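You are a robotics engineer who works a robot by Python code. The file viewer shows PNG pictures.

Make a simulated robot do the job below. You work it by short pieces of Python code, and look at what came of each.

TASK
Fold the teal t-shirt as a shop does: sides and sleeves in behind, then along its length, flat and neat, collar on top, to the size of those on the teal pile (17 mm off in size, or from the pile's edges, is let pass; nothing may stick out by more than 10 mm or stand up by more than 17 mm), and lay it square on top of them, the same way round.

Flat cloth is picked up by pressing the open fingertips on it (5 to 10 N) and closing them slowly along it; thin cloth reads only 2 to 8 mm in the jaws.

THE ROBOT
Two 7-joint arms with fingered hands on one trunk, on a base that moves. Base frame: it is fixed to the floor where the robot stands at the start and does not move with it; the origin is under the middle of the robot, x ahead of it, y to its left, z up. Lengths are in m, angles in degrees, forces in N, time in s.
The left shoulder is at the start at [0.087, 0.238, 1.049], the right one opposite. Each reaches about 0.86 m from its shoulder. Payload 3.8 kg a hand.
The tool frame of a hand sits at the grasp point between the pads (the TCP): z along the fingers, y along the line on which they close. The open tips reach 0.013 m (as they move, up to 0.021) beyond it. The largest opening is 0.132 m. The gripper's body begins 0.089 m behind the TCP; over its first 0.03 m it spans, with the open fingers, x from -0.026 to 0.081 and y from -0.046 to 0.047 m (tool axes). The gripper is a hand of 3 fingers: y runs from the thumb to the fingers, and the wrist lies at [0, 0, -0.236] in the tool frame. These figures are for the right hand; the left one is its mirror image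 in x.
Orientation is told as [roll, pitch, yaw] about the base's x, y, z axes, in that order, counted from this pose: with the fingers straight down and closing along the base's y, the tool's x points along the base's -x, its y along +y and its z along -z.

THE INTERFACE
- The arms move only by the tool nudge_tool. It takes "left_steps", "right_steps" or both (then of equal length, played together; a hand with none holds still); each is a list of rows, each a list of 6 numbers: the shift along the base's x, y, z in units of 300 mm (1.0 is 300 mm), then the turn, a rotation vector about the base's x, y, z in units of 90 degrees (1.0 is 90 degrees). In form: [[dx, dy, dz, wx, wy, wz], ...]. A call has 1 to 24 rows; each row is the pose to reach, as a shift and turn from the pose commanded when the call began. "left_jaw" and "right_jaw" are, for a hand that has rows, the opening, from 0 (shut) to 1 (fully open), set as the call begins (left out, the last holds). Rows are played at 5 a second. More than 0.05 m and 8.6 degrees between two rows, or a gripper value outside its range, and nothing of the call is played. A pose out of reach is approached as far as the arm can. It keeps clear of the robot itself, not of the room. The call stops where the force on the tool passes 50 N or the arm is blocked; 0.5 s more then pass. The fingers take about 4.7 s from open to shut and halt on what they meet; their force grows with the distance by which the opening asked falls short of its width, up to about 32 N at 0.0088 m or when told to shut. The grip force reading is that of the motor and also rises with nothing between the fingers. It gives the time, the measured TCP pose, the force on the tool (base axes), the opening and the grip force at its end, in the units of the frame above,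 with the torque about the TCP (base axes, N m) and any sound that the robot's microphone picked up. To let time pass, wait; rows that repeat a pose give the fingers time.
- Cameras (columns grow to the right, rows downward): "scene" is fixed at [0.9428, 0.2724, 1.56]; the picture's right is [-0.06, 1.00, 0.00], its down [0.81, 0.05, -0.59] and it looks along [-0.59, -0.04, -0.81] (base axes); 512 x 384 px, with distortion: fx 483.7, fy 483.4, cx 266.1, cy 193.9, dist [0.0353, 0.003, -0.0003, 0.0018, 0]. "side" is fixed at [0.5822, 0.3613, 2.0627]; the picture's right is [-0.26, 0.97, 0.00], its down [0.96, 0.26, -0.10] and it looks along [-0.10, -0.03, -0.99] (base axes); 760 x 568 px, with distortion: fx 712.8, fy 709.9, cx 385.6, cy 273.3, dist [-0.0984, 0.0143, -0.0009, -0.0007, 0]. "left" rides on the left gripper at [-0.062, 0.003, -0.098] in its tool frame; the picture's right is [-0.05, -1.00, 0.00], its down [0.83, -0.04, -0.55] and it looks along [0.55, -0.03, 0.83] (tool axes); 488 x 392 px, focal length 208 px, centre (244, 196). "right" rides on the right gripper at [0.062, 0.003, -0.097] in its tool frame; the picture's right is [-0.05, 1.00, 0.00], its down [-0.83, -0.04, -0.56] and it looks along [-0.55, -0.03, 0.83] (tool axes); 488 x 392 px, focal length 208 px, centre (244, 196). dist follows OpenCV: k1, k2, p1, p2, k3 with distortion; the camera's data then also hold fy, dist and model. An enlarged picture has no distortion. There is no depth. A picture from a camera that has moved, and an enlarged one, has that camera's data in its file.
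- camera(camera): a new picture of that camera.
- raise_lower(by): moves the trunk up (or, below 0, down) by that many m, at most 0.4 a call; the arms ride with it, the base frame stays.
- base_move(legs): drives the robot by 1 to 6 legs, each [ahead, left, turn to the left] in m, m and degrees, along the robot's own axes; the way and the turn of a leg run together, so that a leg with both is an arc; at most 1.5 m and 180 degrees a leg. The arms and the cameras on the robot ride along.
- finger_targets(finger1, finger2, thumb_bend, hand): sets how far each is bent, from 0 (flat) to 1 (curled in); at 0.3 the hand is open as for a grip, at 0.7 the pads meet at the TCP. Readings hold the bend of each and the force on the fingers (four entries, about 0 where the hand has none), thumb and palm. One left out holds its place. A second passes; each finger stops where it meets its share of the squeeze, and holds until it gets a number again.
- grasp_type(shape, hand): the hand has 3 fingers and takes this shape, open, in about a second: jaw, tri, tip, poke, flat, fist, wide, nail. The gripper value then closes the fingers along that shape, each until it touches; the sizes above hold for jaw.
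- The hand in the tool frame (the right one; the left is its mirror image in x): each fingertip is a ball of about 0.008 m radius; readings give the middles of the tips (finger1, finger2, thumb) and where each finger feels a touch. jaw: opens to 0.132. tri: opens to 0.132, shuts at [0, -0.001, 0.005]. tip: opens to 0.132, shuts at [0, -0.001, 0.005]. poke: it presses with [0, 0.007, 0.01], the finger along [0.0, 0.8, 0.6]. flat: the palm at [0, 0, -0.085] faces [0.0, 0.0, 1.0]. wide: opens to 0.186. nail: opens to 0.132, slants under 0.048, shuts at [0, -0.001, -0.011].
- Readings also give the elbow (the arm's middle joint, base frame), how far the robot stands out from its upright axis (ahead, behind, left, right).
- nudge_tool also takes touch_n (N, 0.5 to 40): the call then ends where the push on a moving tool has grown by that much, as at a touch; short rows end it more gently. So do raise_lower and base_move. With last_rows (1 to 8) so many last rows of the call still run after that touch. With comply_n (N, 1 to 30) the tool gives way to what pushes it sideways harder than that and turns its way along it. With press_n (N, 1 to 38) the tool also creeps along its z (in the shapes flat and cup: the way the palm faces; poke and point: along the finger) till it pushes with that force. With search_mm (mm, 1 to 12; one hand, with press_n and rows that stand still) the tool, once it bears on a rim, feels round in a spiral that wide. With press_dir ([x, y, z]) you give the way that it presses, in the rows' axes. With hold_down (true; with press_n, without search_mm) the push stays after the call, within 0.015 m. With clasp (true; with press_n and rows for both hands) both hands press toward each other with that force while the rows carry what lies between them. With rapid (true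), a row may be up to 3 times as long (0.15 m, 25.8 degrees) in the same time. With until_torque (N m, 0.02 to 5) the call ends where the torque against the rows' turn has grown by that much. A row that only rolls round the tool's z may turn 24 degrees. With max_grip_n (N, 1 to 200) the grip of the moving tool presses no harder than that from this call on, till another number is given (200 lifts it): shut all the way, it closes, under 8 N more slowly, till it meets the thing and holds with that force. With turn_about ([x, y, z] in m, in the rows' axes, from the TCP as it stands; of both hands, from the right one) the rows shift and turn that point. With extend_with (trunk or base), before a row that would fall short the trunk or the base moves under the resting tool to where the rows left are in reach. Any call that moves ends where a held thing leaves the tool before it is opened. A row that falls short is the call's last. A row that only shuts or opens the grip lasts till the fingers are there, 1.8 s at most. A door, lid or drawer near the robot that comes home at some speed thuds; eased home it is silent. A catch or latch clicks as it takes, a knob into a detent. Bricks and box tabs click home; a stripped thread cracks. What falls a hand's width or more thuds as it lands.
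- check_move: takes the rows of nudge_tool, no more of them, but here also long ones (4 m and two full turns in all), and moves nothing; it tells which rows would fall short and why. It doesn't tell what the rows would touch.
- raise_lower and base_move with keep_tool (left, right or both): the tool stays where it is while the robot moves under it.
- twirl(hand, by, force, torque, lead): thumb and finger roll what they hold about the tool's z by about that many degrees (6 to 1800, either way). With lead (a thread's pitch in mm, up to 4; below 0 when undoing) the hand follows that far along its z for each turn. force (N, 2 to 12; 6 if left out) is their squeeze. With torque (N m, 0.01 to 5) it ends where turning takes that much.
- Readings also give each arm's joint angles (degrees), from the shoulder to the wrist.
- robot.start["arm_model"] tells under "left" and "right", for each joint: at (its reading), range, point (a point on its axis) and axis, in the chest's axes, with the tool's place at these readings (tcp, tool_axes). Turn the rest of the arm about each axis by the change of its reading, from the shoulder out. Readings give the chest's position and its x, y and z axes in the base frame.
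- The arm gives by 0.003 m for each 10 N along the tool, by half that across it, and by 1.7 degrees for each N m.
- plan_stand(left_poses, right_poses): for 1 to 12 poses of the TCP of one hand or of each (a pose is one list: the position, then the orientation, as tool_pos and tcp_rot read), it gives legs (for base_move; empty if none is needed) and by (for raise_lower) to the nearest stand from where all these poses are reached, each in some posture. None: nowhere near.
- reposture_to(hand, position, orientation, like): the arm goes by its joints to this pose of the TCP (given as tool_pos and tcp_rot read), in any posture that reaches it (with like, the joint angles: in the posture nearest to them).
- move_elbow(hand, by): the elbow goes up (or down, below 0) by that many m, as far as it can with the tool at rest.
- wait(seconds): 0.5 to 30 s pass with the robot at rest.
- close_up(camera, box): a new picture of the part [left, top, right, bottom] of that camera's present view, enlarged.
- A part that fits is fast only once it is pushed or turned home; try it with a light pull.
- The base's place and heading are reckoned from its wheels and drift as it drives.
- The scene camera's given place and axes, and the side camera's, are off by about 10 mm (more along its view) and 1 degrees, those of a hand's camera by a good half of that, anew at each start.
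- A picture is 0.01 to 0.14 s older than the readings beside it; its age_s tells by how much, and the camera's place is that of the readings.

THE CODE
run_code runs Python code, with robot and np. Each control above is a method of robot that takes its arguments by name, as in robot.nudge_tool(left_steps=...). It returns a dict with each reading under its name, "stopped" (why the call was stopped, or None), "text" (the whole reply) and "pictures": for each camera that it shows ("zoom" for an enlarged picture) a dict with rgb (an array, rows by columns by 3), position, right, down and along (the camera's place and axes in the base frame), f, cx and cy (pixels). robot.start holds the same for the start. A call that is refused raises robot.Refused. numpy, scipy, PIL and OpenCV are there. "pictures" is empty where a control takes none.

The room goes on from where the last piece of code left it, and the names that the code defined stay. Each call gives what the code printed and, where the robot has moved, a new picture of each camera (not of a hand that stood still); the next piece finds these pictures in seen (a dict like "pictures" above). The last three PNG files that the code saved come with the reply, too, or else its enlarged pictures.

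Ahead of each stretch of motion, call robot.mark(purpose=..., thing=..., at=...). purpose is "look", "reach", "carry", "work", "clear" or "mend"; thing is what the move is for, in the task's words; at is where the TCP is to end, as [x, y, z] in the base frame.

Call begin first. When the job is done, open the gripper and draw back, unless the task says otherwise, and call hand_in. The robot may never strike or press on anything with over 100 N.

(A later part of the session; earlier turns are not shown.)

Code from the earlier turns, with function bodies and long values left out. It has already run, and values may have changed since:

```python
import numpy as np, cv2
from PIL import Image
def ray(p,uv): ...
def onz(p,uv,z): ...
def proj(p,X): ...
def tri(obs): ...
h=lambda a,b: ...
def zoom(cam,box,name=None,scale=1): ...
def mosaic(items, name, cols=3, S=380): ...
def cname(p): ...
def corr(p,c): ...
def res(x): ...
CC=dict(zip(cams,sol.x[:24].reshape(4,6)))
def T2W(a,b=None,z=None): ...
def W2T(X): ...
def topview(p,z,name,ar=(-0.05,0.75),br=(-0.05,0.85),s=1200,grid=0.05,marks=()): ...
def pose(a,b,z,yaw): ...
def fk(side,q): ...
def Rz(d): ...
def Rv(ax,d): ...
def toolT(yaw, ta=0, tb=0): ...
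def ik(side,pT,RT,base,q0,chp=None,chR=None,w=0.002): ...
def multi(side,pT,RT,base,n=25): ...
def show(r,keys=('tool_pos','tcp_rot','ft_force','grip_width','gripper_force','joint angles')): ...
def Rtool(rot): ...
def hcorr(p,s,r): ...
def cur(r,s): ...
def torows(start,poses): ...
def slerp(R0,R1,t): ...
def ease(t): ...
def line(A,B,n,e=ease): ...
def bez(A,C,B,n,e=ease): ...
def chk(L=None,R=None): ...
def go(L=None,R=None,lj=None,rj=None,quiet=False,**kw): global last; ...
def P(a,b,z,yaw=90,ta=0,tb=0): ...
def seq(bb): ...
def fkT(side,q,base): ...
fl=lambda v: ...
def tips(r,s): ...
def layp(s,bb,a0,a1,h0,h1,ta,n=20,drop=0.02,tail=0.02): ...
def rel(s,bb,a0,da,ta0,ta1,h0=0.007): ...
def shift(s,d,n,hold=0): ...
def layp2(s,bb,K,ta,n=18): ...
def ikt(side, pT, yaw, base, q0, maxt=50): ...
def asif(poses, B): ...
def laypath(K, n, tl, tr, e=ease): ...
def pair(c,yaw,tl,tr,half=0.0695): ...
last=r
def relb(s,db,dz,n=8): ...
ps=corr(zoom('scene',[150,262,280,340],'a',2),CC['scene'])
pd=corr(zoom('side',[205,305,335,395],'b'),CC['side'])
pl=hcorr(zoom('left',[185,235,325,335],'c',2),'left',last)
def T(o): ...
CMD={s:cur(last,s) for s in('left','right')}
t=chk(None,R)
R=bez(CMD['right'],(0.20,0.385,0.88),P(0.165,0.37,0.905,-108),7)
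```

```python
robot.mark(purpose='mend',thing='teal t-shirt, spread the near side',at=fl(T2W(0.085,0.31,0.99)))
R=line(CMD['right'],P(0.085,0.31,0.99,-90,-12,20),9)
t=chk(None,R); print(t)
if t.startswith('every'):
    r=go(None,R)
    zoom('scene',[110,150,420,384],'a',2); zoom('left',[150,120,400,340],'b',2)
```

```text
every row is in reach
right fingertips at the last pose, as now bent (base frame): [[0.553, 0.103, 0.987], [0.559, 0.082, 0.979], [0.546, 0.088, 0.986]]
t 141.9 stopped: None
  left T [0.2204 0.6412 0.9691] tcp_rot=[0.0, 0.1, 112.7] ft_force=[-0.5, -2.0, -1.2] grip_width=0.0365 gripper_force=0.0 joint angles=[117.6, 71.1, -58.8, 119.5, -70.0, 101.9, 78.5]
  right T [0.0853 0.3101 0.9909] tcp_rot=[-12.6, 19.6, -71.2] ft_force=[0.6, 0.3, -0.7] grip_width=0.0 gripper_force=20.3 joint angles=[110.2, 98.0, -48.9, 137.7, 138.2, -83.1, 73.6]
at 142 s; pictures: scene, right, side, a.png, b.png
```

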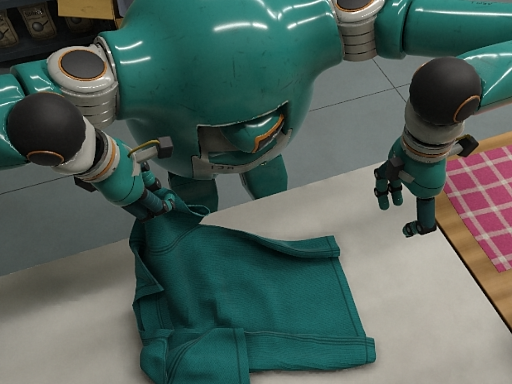

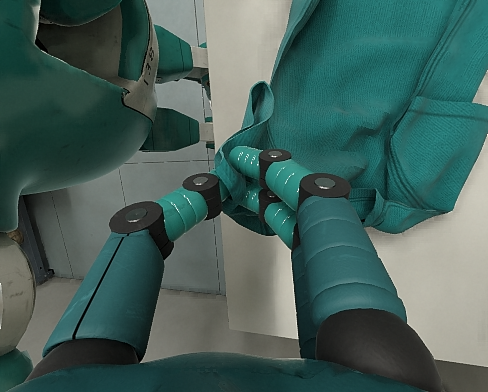

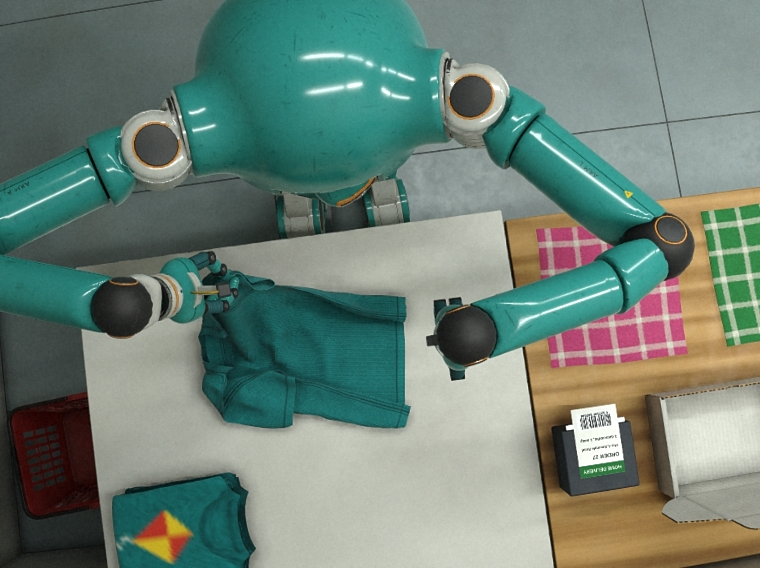

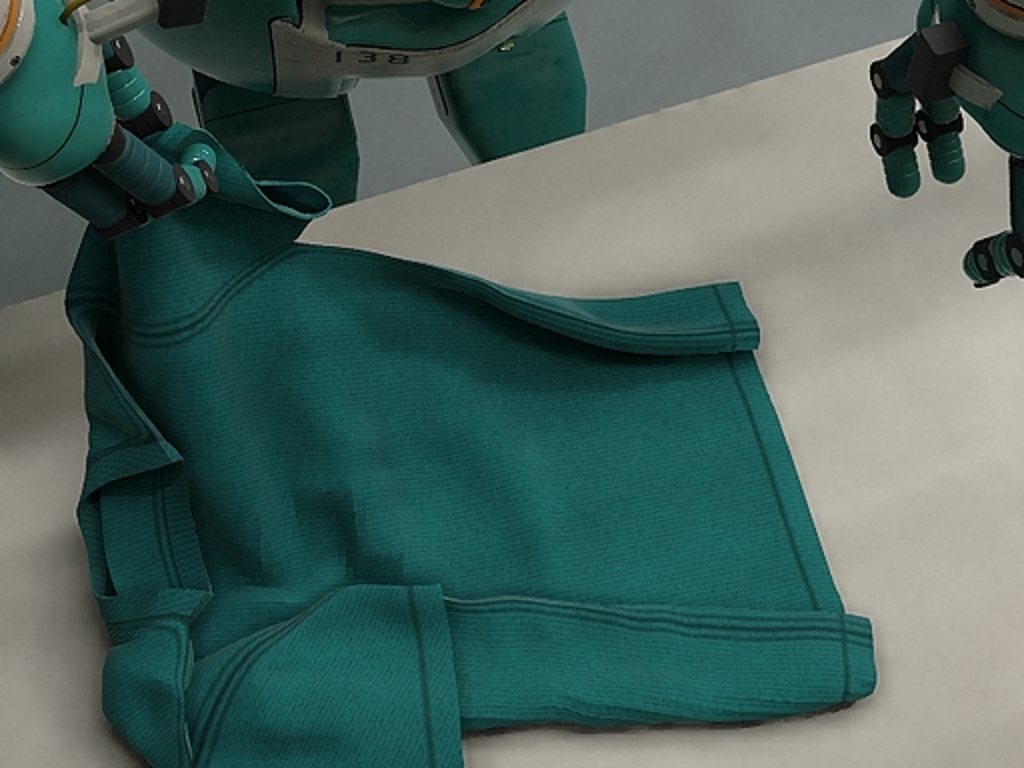

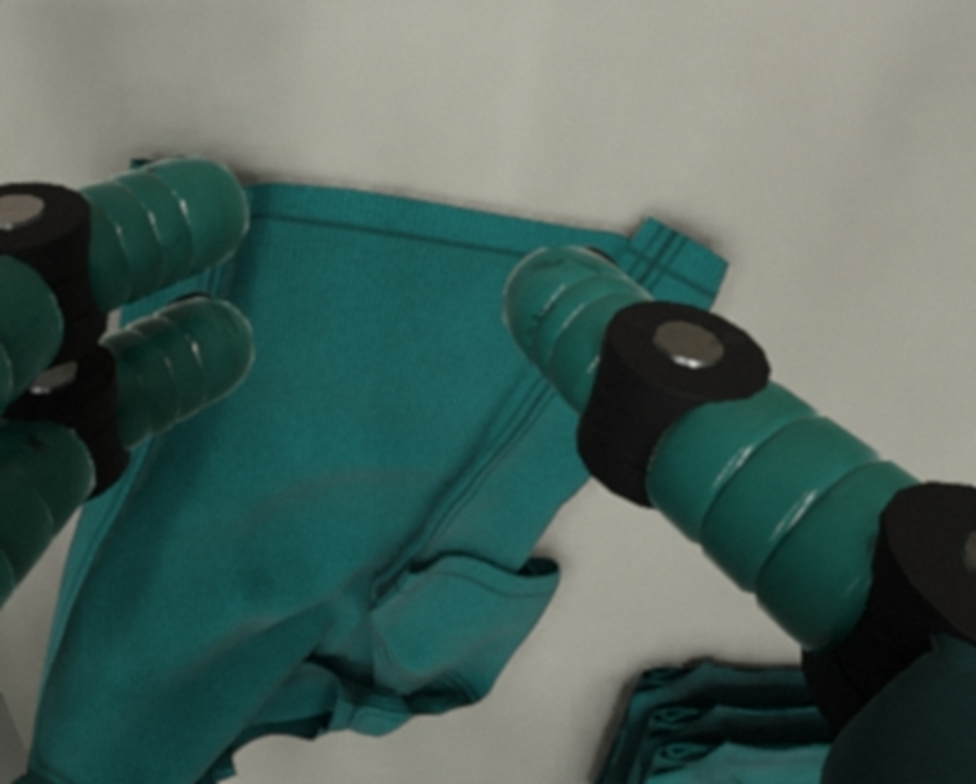

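```python
R=line(CMD['right'],P(0.085,0.30,1.05,-90,-5,25),7); L=line(CMD['left'],P(0.165,0.60,0.91,90),7)
t=chk(L,R); print(t)
if t.startswith('every'):
    r=go(L,R)
    ps=corr(zoom('scene',[230,190,370,295],'a',2),CC['scene']); pl=hcorr(zoom('left',[130,130,330,300],'b',2),'left',last); pd=corr(zoom('side',[290,260,430,365],'c'),CC['side'])
```

```text
every row is in reach
left fingertips at the last pose, as now bent (base frame): [[0.484, 0.388, 0.905], [0.494, 0.366, 0.905], [0.538, 0.398, 0.906]]
right fingertips at the last pose, as now bent (base frame): [[0.556, 0.094, 1.049], [0.564, 0.074, 1.039], [0.551, 0.08, 1.046]]
t 145.7 stopped: None
  left T [0.1649 0.6001 0.9095] tcp_rot=[-0.1, -0.3, 113.3] ft_force=[-0.3, -1.7, -1.3] grip_width=0.0365 gripper_force=0.0 joint angles=[115.9, 65.3, -63.3, 131.9, -74.4, 94.5, 94.7]
  right T [0.0851 0.3001 1.0499] tcp_rot=[-5.9, 24.7, -69.3] ft_force=[0.6, 0.4, -0.8] grip_width=0.0 gripper_force=20.2 joint angles=[114.3, 104.9, -42.4, 134.2, 145.2, -85.2, 69.2]
at 146 s; pictures: scene, right, left, side, a.png, b.png, c.png
```

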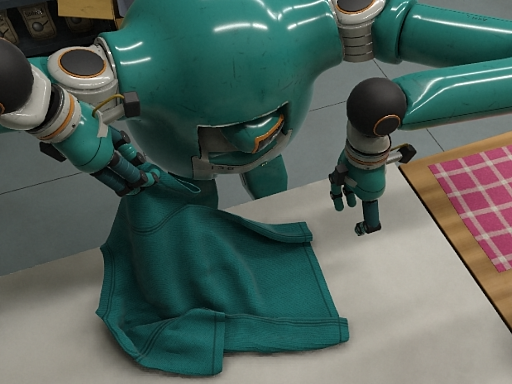

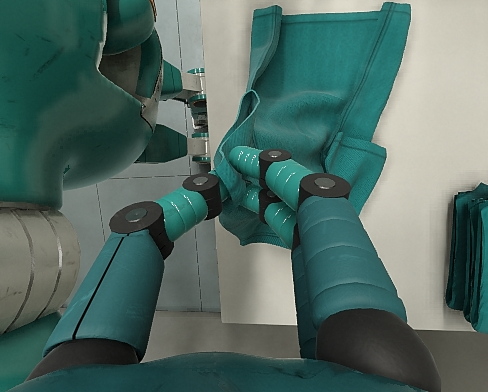

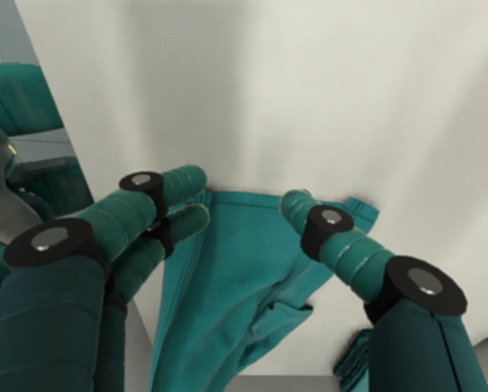

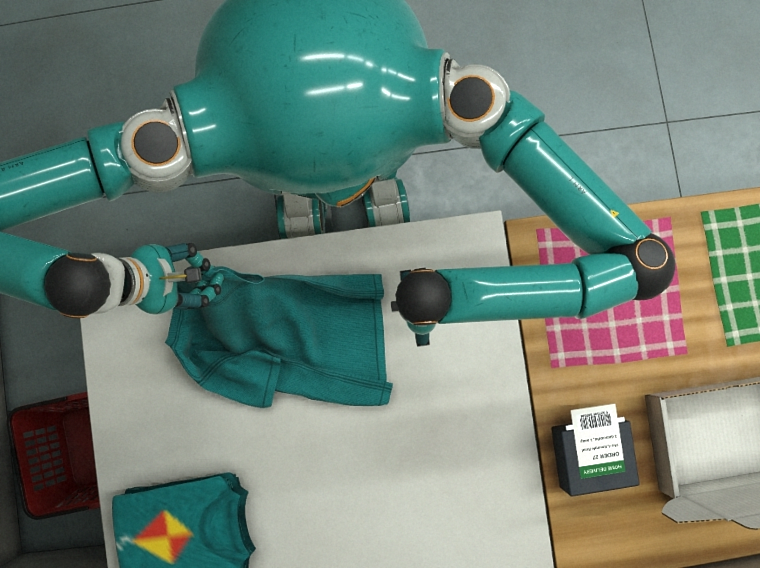

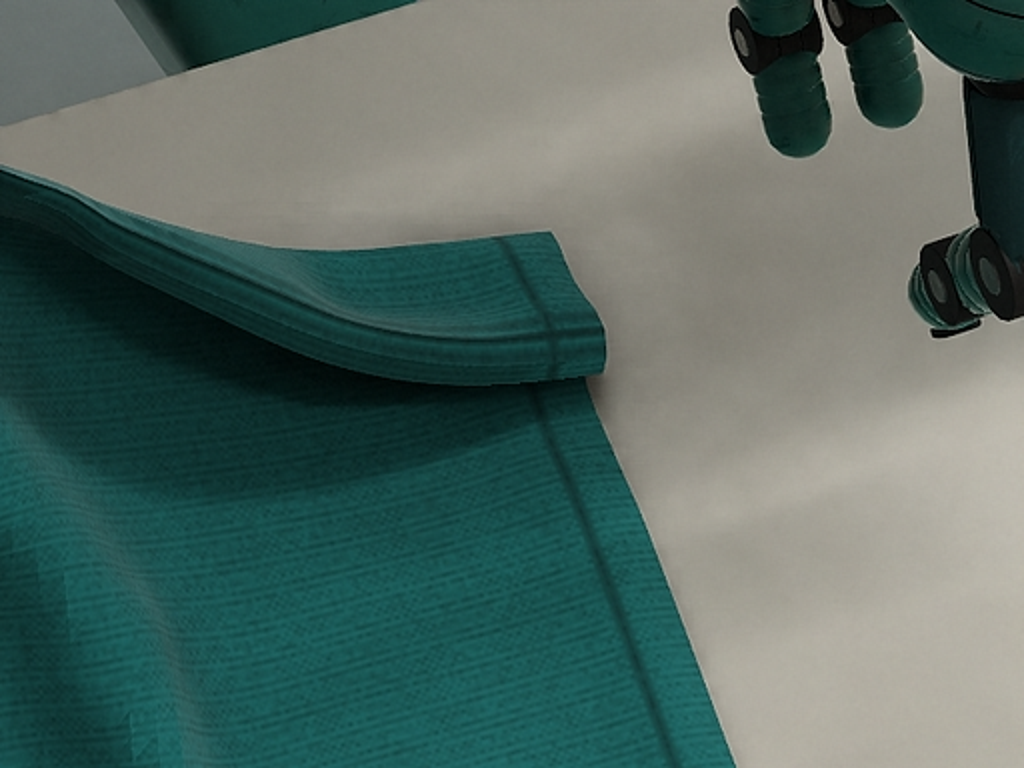

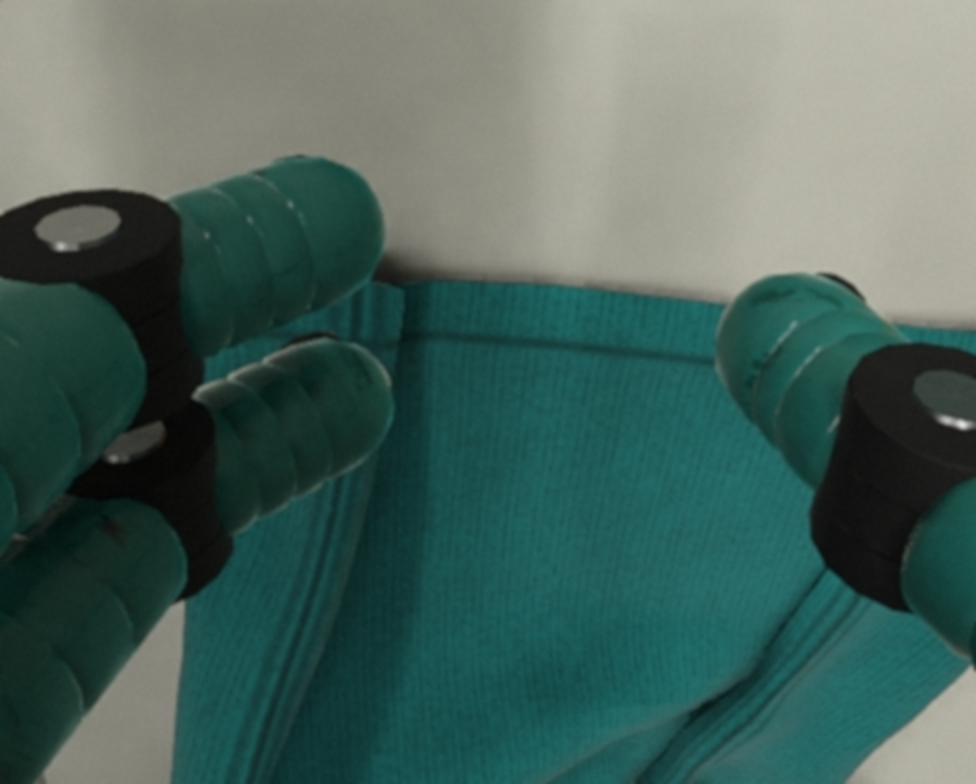

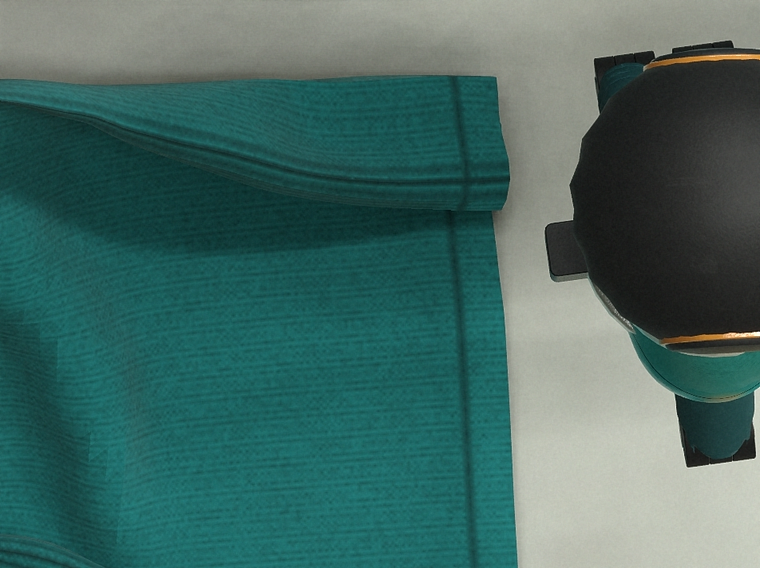

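```python
S=robot.camera(camera='side')['pictures']['side']; C_=robot.camera(camera='scene')['pictures']['scene']
Lp=robot.camera(camera='left')['pictures']['left']; Rp=robot.camera(camera='right')['pictures']['right']
Image.fromarray(C_['rgb']).resize((1024,768),Image.BICUBIC).save('a.png')
topview(corr(S,CC['side']),0.805,'b',ar=(-0.1,0.7),br=(-0.05,0.85),s=1100)
im=np.hstack([Lp['rgb'],Rp['rgb']]); Image.fromarray(im).resize((im.shape[1]*2,im.shape[0]*2),Image.BICUBIC).save('c.png')
show(last)
```

```text
t 145.7 stopped: None
  left T [0.1649 0.6001 0.9095] tcp_rot=[-0.1, -0.3, 113.3] ft_force=[-0.3, -1.7, -1.3] grip_width=0.0365 gripper_force=0.0 joint angles=[115.9, 65.3, -63.3, 131.9, -74.4, 94.5, 94.7]
  right T [0.0851 0.3001 1.0499] tcp_rot=[-5.9, 24.7, -69.3] ft_force=[0.6, 0.4, -0.8] grip_width=0.0 gripper_force=20.2 joint angles=[114.3, 104.9, -42.4, 134.2, 145.2, -85.2, 69.2]
at 147 s; pictures: a.png, b.png, c.png
```

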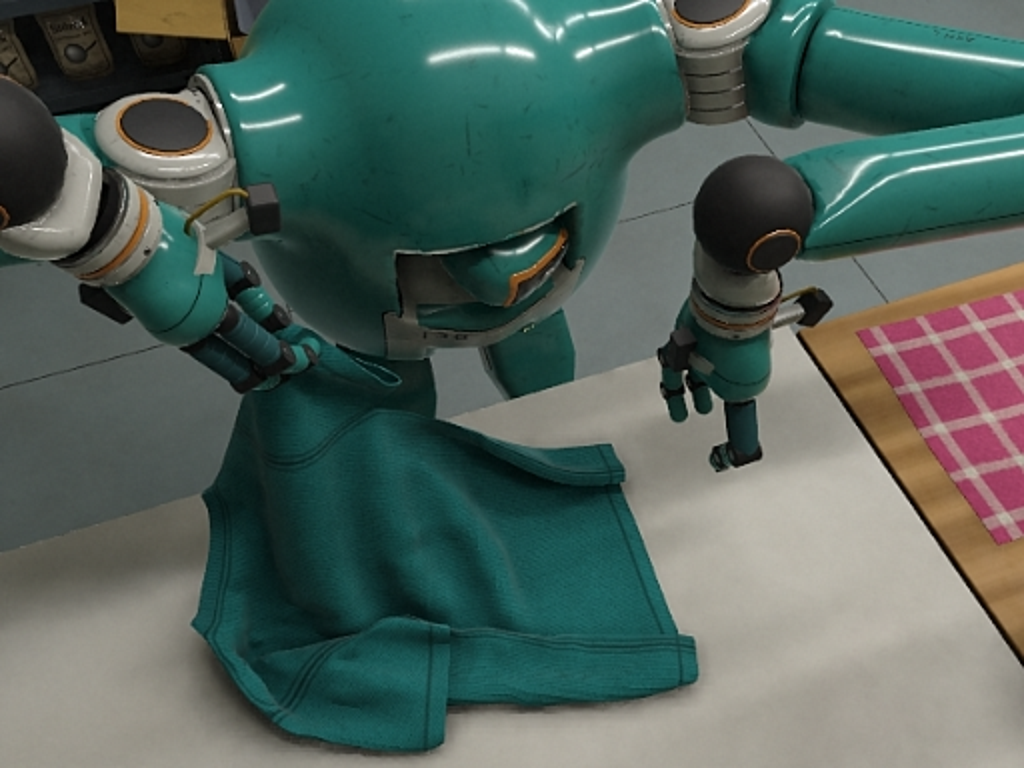

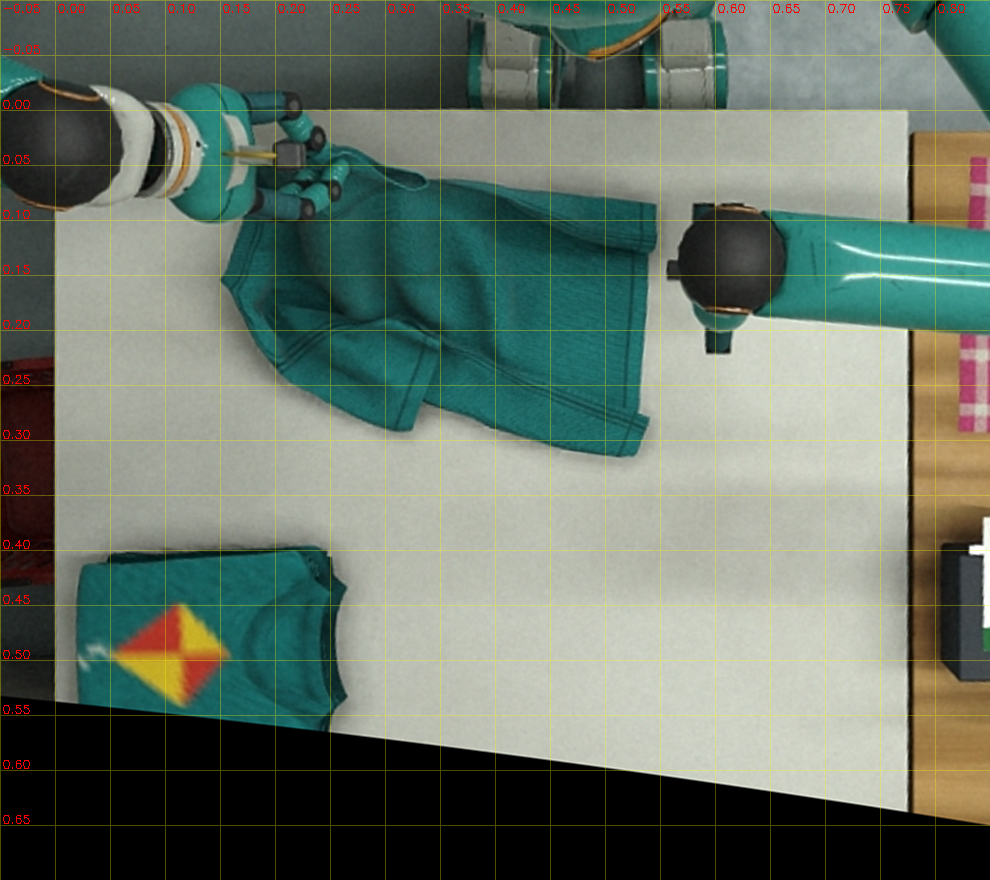

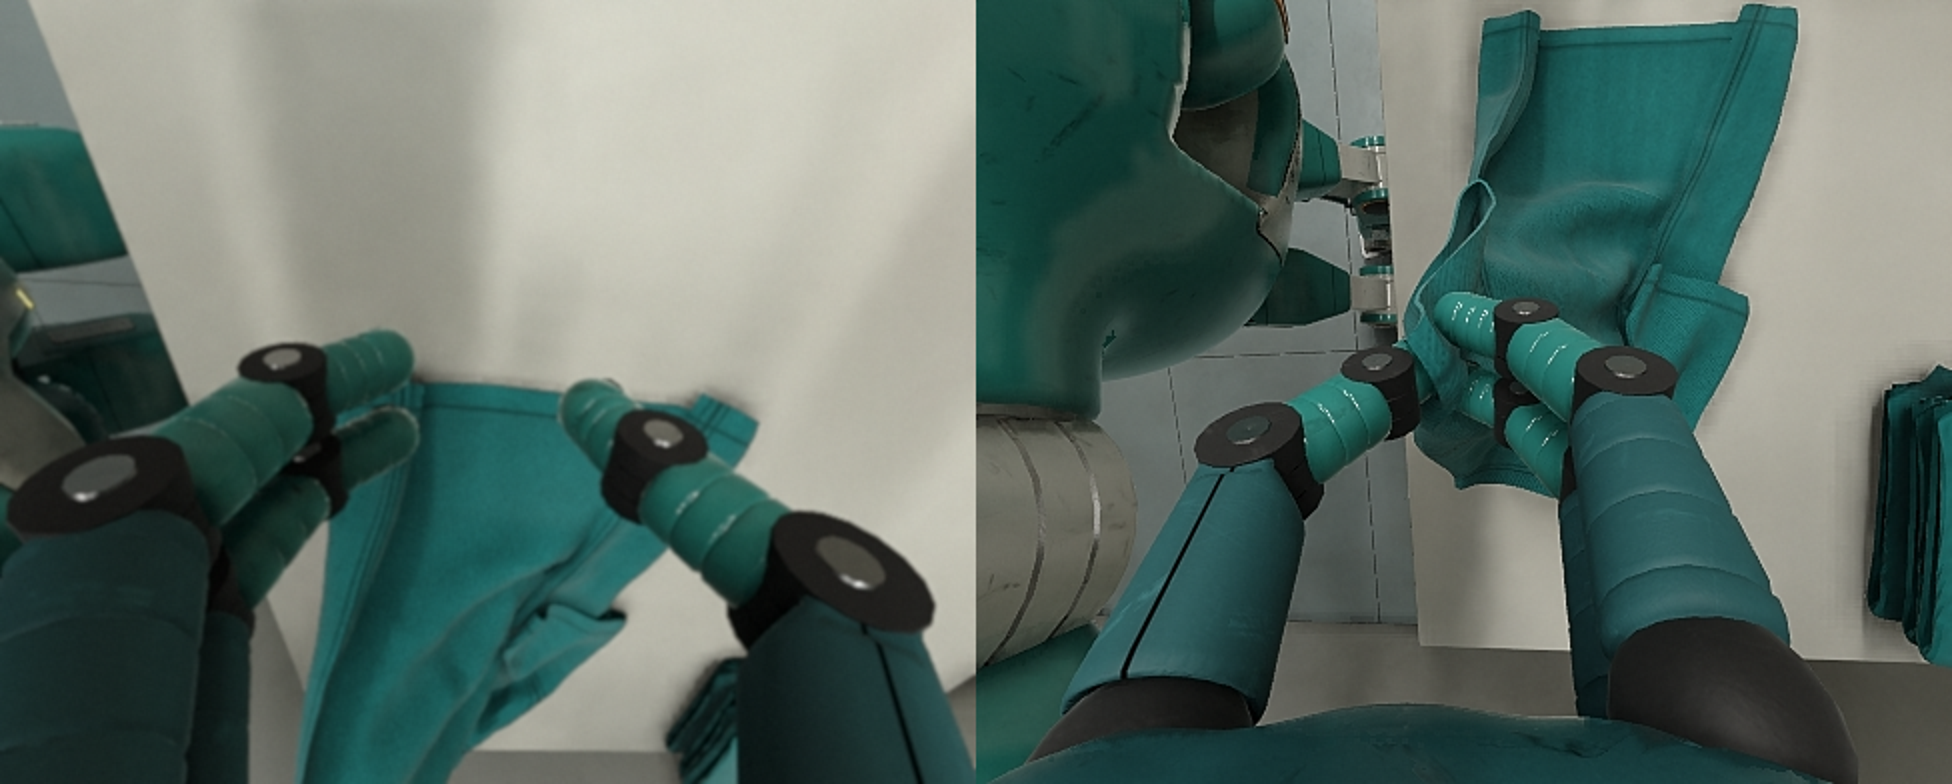

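```python
ps=zoom('scene',[205,185,335,282.5],'a',2)
pr=zoom('right',[215,0,335,96],'b',2)
X=T2W(np.array([[0.11,0.49,0.82]])); u=proj(corr(S,CC['side']),X)[0]; print(u)
pd=zoom('side',[u[0]-67,u[1]-50,u[0]+67,u[1]+50],'c',2)
print(ps['rgb'].shape,pr['rgb'].shape,pd['rgb'].shape)
```

```text
[350.7703 290.9817]
(384, 512, 3) (392, 488, 3) (568, 760, 3)
at 147 s; pictures: a.png, b.png, c.png
```

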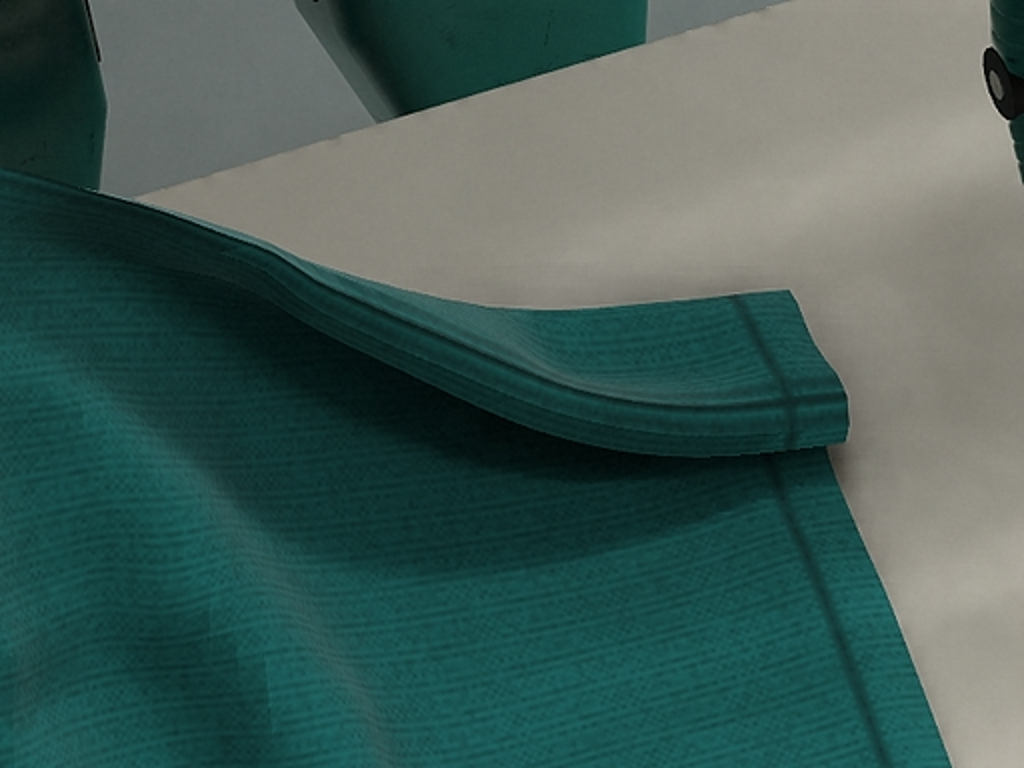

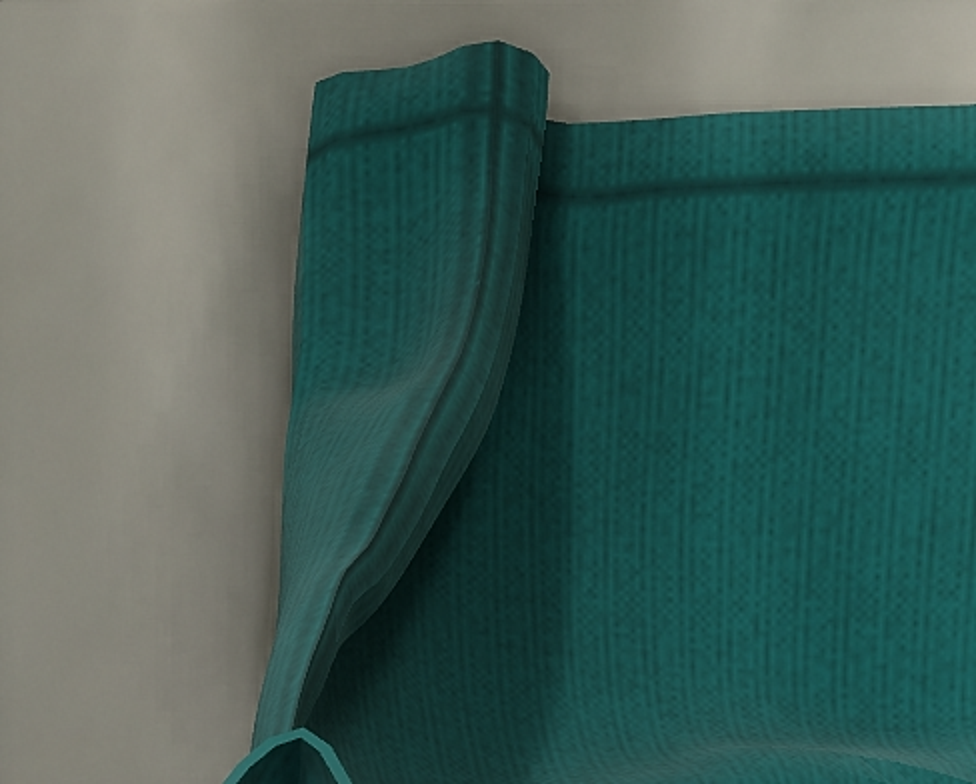

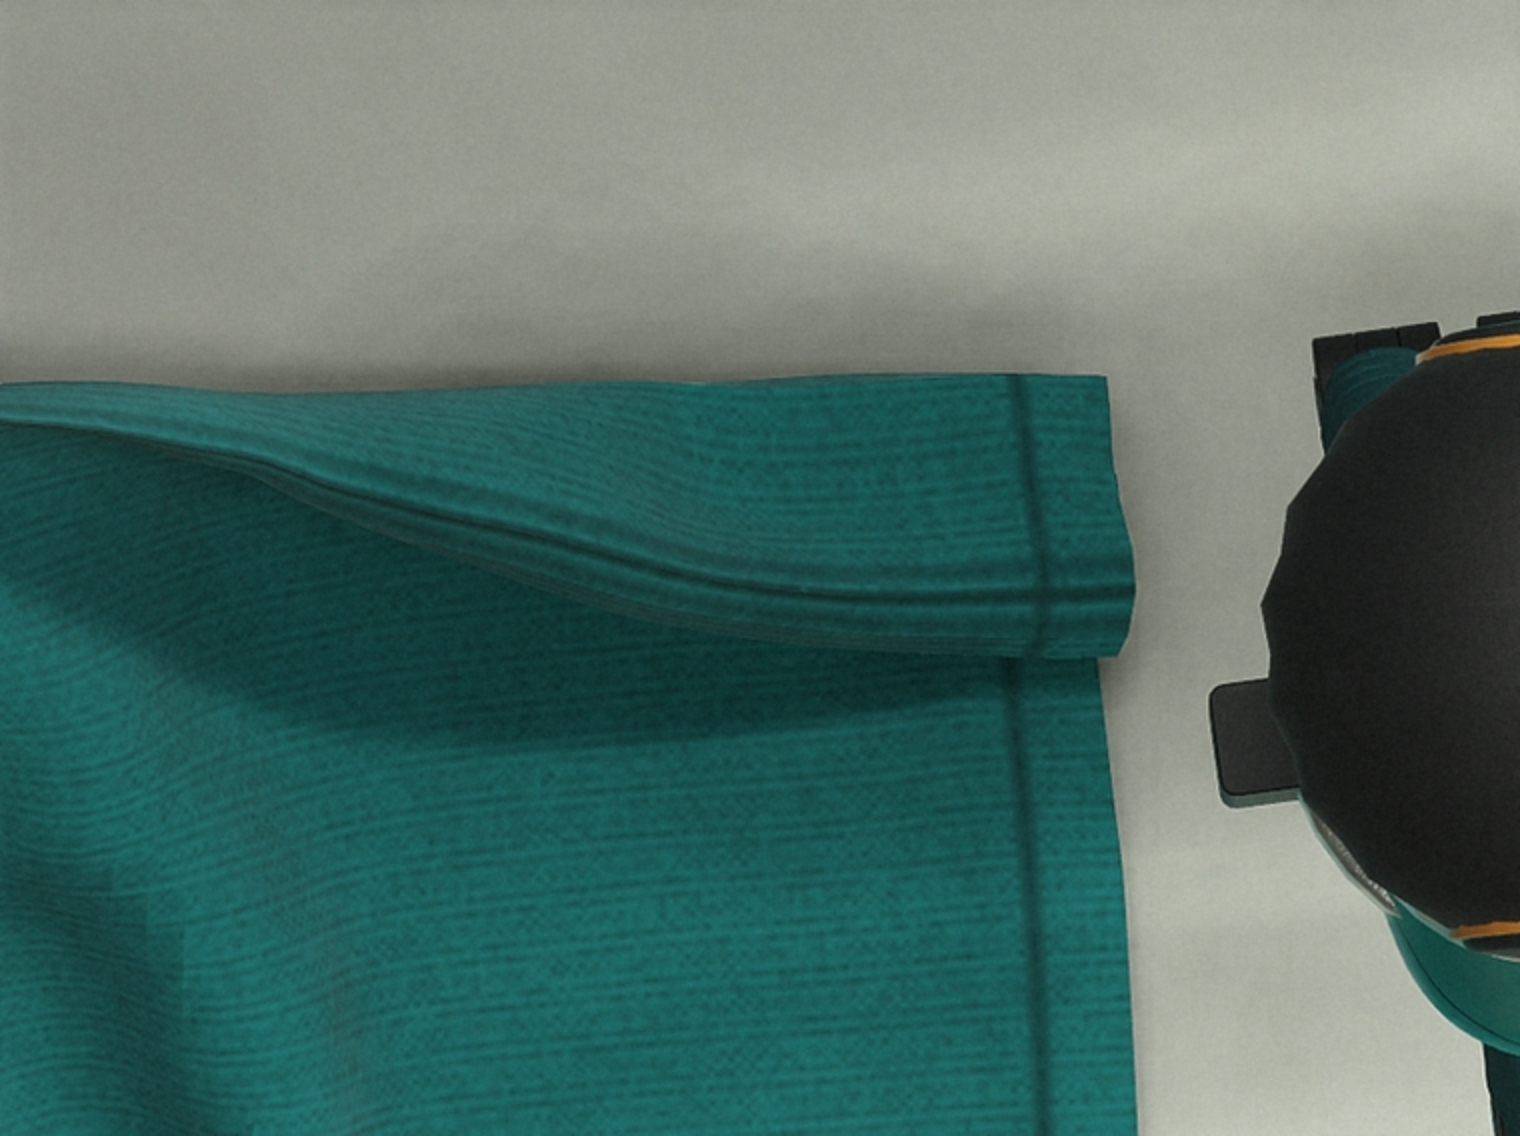

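```python
ps_=corr(ps,CC['scene']); pd_=corr(pd,CC['side']); pr_=hcorr(pr,'right',last)
pts={'seam x hemline':[(788,397),(499,110),(1043,594)],
'seam end':[(845,395),(499,42),(1135,590)],
'edge end':[(847,440),(549,75),(1118,655)],
'fold end':[(791,291),(316,82),(1106,377)],
'fold hemline':[(737,295),(308,160),(1016,375)],
'edge hemline':[(792,445),(545,135),(1038,657)],
'kink':[(270,250),(345,568),(270,463)]}
for k,(a,b,c) in pts.items():
    print(k,T([(ps_,h(*a)),(pr_,h(*b)),(pd_,h(*c))]), T([(ps_,h(*a)),(pd_,h(*c))]))
print(W2T(onz(pd_,[h(1098,660),h(1138,1100),h(1010,670)],0.806)))
print(W2T(tips(last,'left')))
```

```text
seam x hemline (array([0.1239, 0.5314, 0.8278]), [0.0013, 0.0049, 0.0036]) (array([0.1204, 0.533 , 0.824 ]), [0.0001, 0.0001])
seam end (array([0.1248, 0.5456, 0.8223]), [0.0011, 0.0046, 0.0036]) (array([0.1212, 0.5472, 0.8181]), [0.0, 0.0])
edge end (array([0.1341, 0.5418, 0.8188]), [0.0014, 0.0047, 0.0034]) (array([0.1309, 0.5434, 0.8155]), [0.0003, 0.0003])
fold end (array([0.091 , 0.5464, 0.8166]), [0.001, 0.0044, 0.0035]) (array([0.0875, 0.5476, 0.8129]), [0.0005, 0.0005])
fold hemline (array([0.0889, 0.5328, 0.8184]), [0.0016, 0.0046, 0.0034]) (array([0.0858, 0.5341, 0.8161]), [0.0009, 0.0009])
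edge hemline (array([0.1329, 0.5292, 0.8226]), [0.0011, 0.0044, 0.0035]) (array([0.1295, 0.5308, 0.8184]), [0.0001, 0.0001])
kink (array([0.0954, 0.4238, 0.9055]), [0.001, 0.0036, 0.0033]) (array([0.0917, 0.4243, 0.9005]), [0.0006, 0.0006])
[[0.1304 0.54   0.806 ]
 [0.1992 0.537  0.806 ]
 [0.1301 0.5262 0.806 ]]
[[0.139  0.6122 0.9052]
 [0.1385 0.5876 0.9042]
 [0.1919 0.6005 0.9059]]
at 147 s; pictures: none, as the robot has not moved
```

```python
def curve3(p1,c1,p2,c2,n=400):
    c2=np.array(c2,float); d=np.r_[0,np.cumsum(np.linalg.norm(np.diff(c2,axis=0),axis=1))]
    s=np.linspace(0,d[-1],n); pts=np.stack([np.interp(s,d,c2[:,0]),np.interp(s,d,c2[:,1])],1)
    out=[]
    for q in c1:
        best=min((tri([(p1,h(*q)),(p2,h(*r))]) for r in pts),key=lambda t:t[1][0])
        out.append(W2T(best[0]))
    return np.array(out)
print(curve3(ps_,[(788,397),(720,405),(660,404),(600,395),(550,380),(500,358),(400,315),(270,250)],pd_,[(1135,590),(1043,594),(900,597),(820,594),(750,588),(680,575),(600,553),(500,527),(400,497),(270,463),(150,440)]))
print(curve3(ps_,[(792,445),(720,455),(660,455),(600,447),(550,435),(500,414),(400,369),(320,330)],pd_,[(1118,655),(1038,657),(900,653),(820,648),(750,640),(680,627),(600,605),(500,573),(400,540),(330,508),(270,478)]))
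print(curve3(ps_,[(737,295),(650,305),(560,310)],pd_,[(1106,377),(1016,375),(900,374),(700,383),(500,385),(300,393)]))
print(last['left_fingertips'])
```

```text
[[0.1204 0.5332 0.8238]
 [0.1188 0.5171 0.8271]
 [0.1171 0.5031 0.8329]
 [0.1148 0.4895 0.841 ]
 [0.1118 0.4789 0.8487]
 [0.108  0.4686 0.8578]
 [0.1006 0.4486 0.8752]
 [0.0917 0.4239 0.9007]]
[[0.1295 0.5307 0.8185]
 [0.1268 0.5142 0.8195]
 [0.1245 0.5004 0.824 ]
 [0.1216 0.4871 0.8306]
 [0.1183 0.4763 0.837 ]
 [0.1145 0.4662 0.8457]
 [0.1058 0.4464 0.8624]
 [0.0979 0.4315 0.8746]]
[[0.0855 0.5353 0.8147]
 [0.0828 0.5145 0.8177]
 [0.0817 0.4924 0.8259]]
[[-0.0123, 0.0258, 0.0043], [0.0123, 0.0265, 0.0052], [-0.0002, -0.027, 0.0036]]
at 147 s; pictures: none, as the robot has not moved
```

```python
print(CMD['left'][0],CMD['right'][0]); print({k:last[k] for k in last if 'chest' in k or 'trunk' in k or 'base' in k})
print([ (j['range']) for j in robot.start['arm_model']['left']['joints']] if 'joints' in robot.start['arm_model']['left'] else robot.start['arm_model']['left'].keys())
A=CMD['left']; B=P(0.103,0.487,0.825,90)
L=bez(A,[0.103,0.487,0.92],B,9)
print(chk(L))
print(chk(L+line(B,P(0.083,0.51,0.84,90),5)))
```

```text
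[0.165 0.6   0.91 ] [0.085 0.3   1.05 ]
{'trunk travel left (down, up)': [-0.356, 0.126], 'chest position': [0.266, 0.1565, 1.0544], 'chest axes': [[0.808, 0.3427, -0.4793], [-0.3904, 0.9206, 0.0], [0.4412, 0.1871, 0.8777]]}
dict_keys(['at', 'range', 'point', 'axis', 'slides', 'tcp', 'tool_axes'])
every row is in reach
left fingertips at the last pose, as now bent (base frame): [[0.471, 0.26, 0.82], [0.48, 0.238, 0.82], [0.524, 0.269, 0.821]]
every row is in reach
left fingertips at the last pose, as now bent (base frame): [[0.443, 0.273, 0.835], [0.453, 0.251, 0.835], [0.497, 0.283, 0.836]]
at 147 s; pictures: scene, side
```

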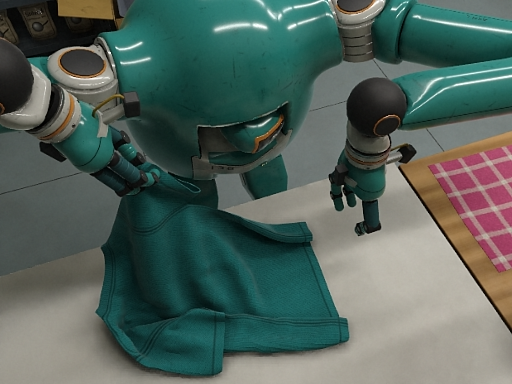

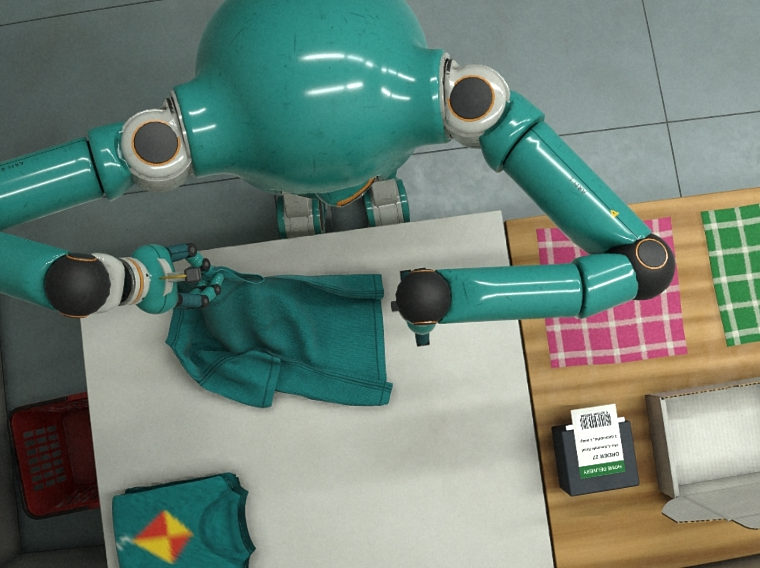

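```python
robot.mark(purpose='mend',thing='near hem corner of the teal t-shirt',at=fl(T2W(np.array([0.102,0.488,0.824]))))
A=CMD['left']; B=P(0.102,0.488,0.824,90)
L=bez(A,[0.102,0.488,0.925],B,10)
go(L,lj=0.48)
print(W2T(tips(last,'left')))
ps=zoom('scene',[205,170,365,290],'a',2)
pr=zoom('right',[200,0,360,128],'b',2)
pl=zoom('left',[120,110,380,320],'c',2)
```

```text
t 149.0 stopped: None
  left T [0.1024 0.4885 0.8231] tcp_rot=[0.1, 0.0, 113.4] ft_force=[-0.4, -1.7, -1.3] grip_width=0.0627 gripper_force=0.1 joint angles=[115.6, 39.0, -75.8, 131.4, -89.3, 87.9, 118.2]
  right T [0.085  0.3002 1.0499] tcp_rot=[-5.9, 24.7, -69.3] ft_force=[0.8, 0.1, -0.8] grip_width=0.0 gripper_force=19.9 joint angles=[114.3, 104.9, -42.5, 134.2, 145.2, -85.1, 69.2]
[[0.0638 0.5    0.8187]
 [0.0621 0.4762 0.8186]
 [0.1439 0.4885 0.819 ]]
at 149 s; pictures: scene, left, side, a.png, b.png, c.png
```

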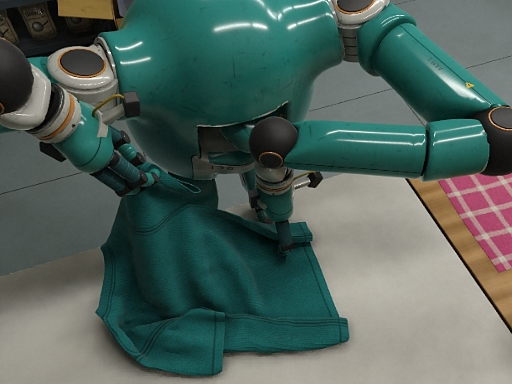

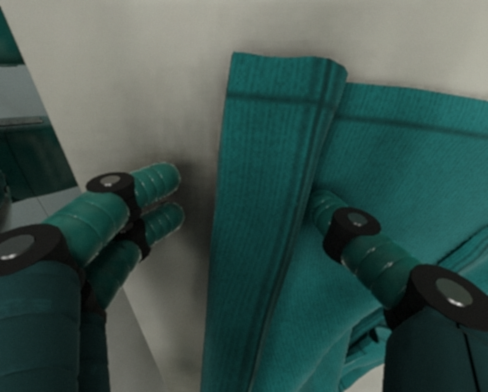

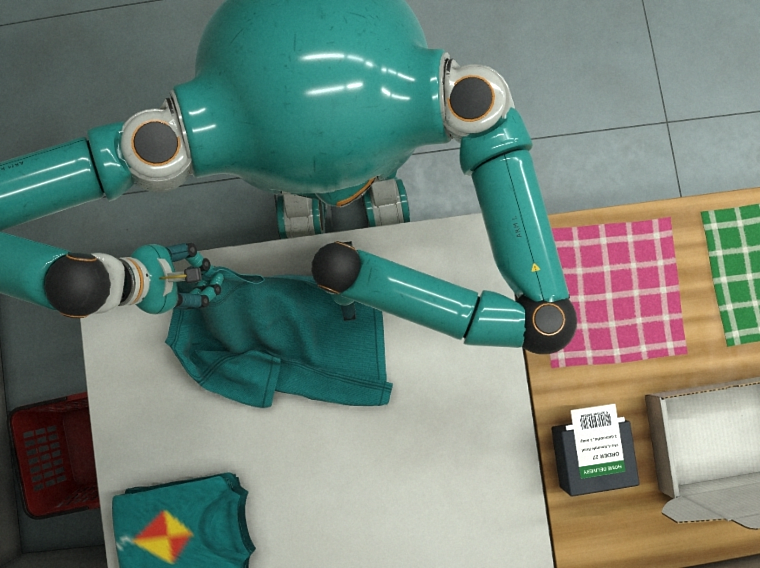

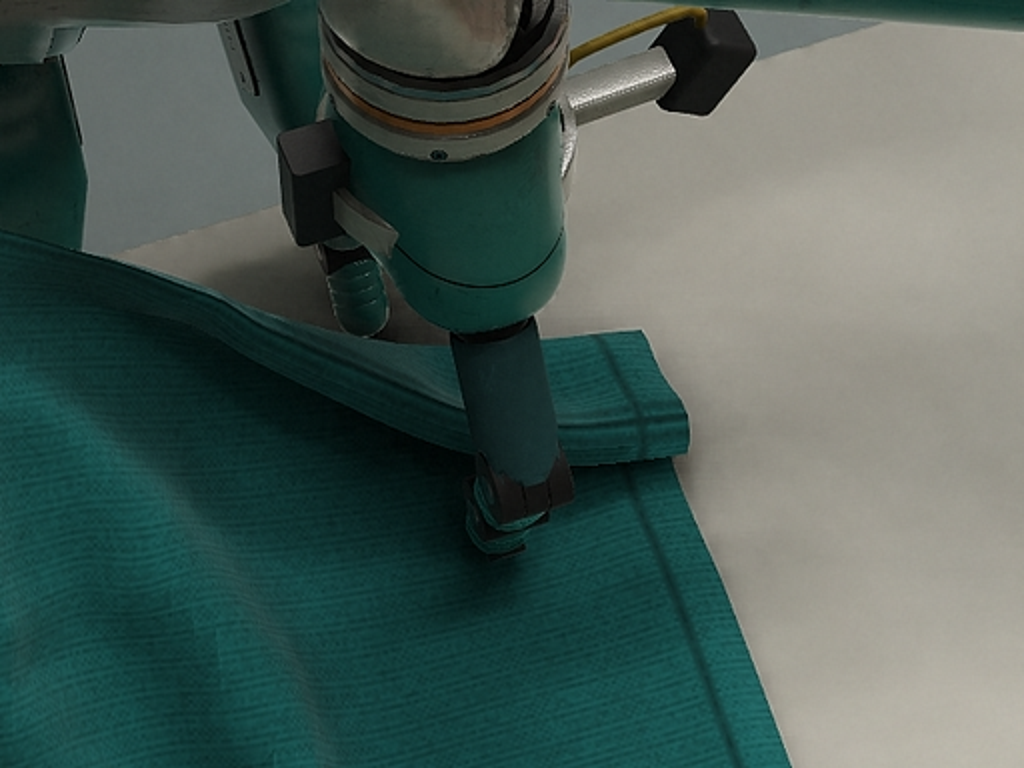

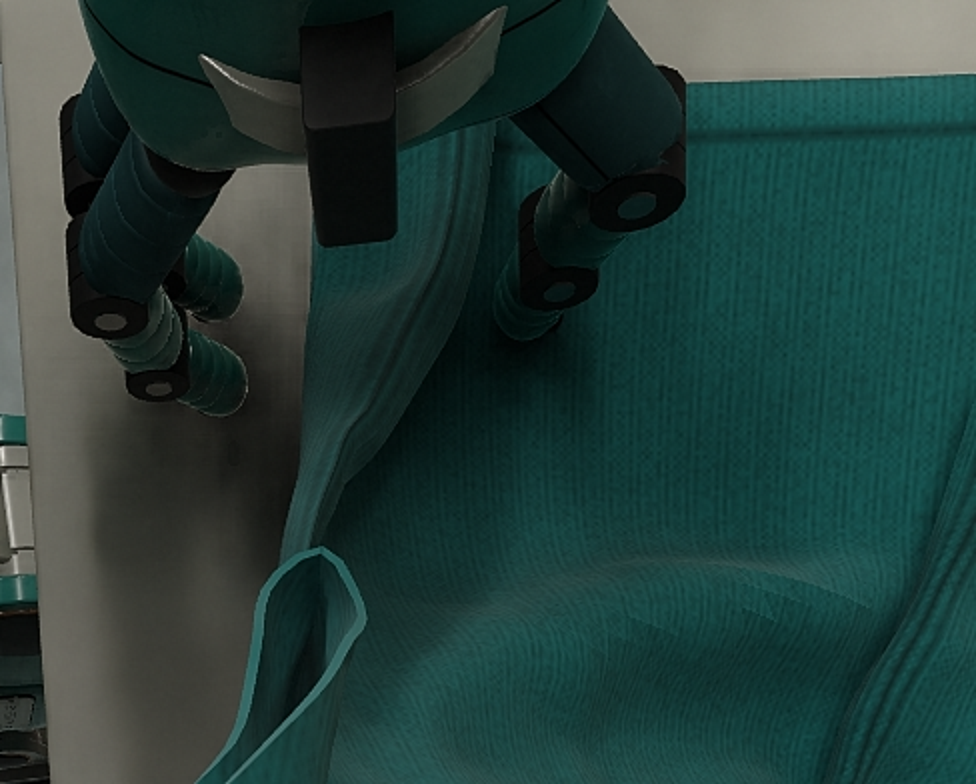

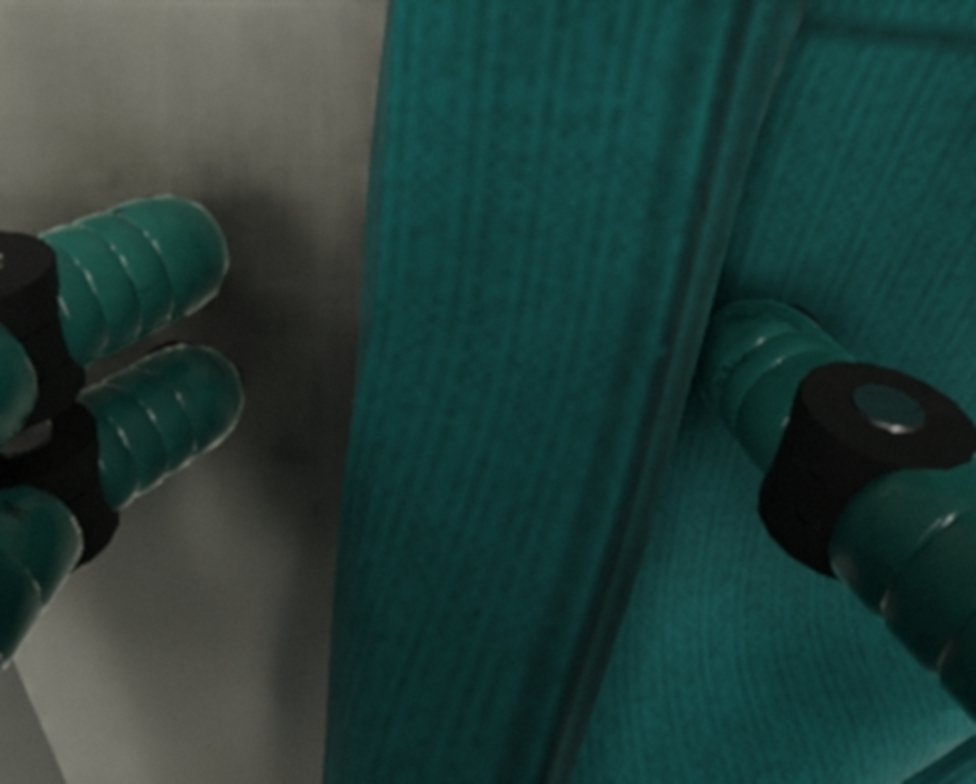

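```python
robot.mark(purpose='mend',thing='near hem corner of the teal t-shirt',at=fl(T2W(np.array([0.080,0.502,0.832]))))
A=CMD['left']; M=P(0.085,0.489,0.824,90); B=P(0.080,0.502,0.832,90)
L=line(A,M,6,e=lambda t:t)+line(M,B,4,e=lambda t:t)
go(L,lj=0.17)
print(W2T(tips(last,'left')))
ps=zoom('scene',[205,170,365,290],'a',2)
pr=zoom('right',[200,0,360,128],'b',2)
pl=zoom('left',[120,70,380,280],'c',2)
```

```text
t 151.5 stopped: None
  left T [0.0801 0.5027 0.8314] tcp_rot=[0.0, 0.0, 113.4] ft_force=[-0.2, -1.7, -1.5] grip_width=0.0232 gripper_force=0.1 joint angles=[116.1, 40.0, -74.4, 136.7, -88.0, 88.4, 122.6]
  right T [0.0849 0.3003 1.0499] tcp_rot=[-5.9, 24.7, -69.3] ft_force=[0.9, 0.2, -0.7] grip_width=0.0 gripper_force=20.1 joint angles=[114.3, 104.9, -42.5, 134.2, 145.2, -85.1, 69.2]
[[0.061  0.515  0.8268]
 [0.061  0.4902 0.8249]
 [0.0994 0.5029 0.8271]]
at 152 s; pictures: scene, left, side, a.png, b.png, c.png
```

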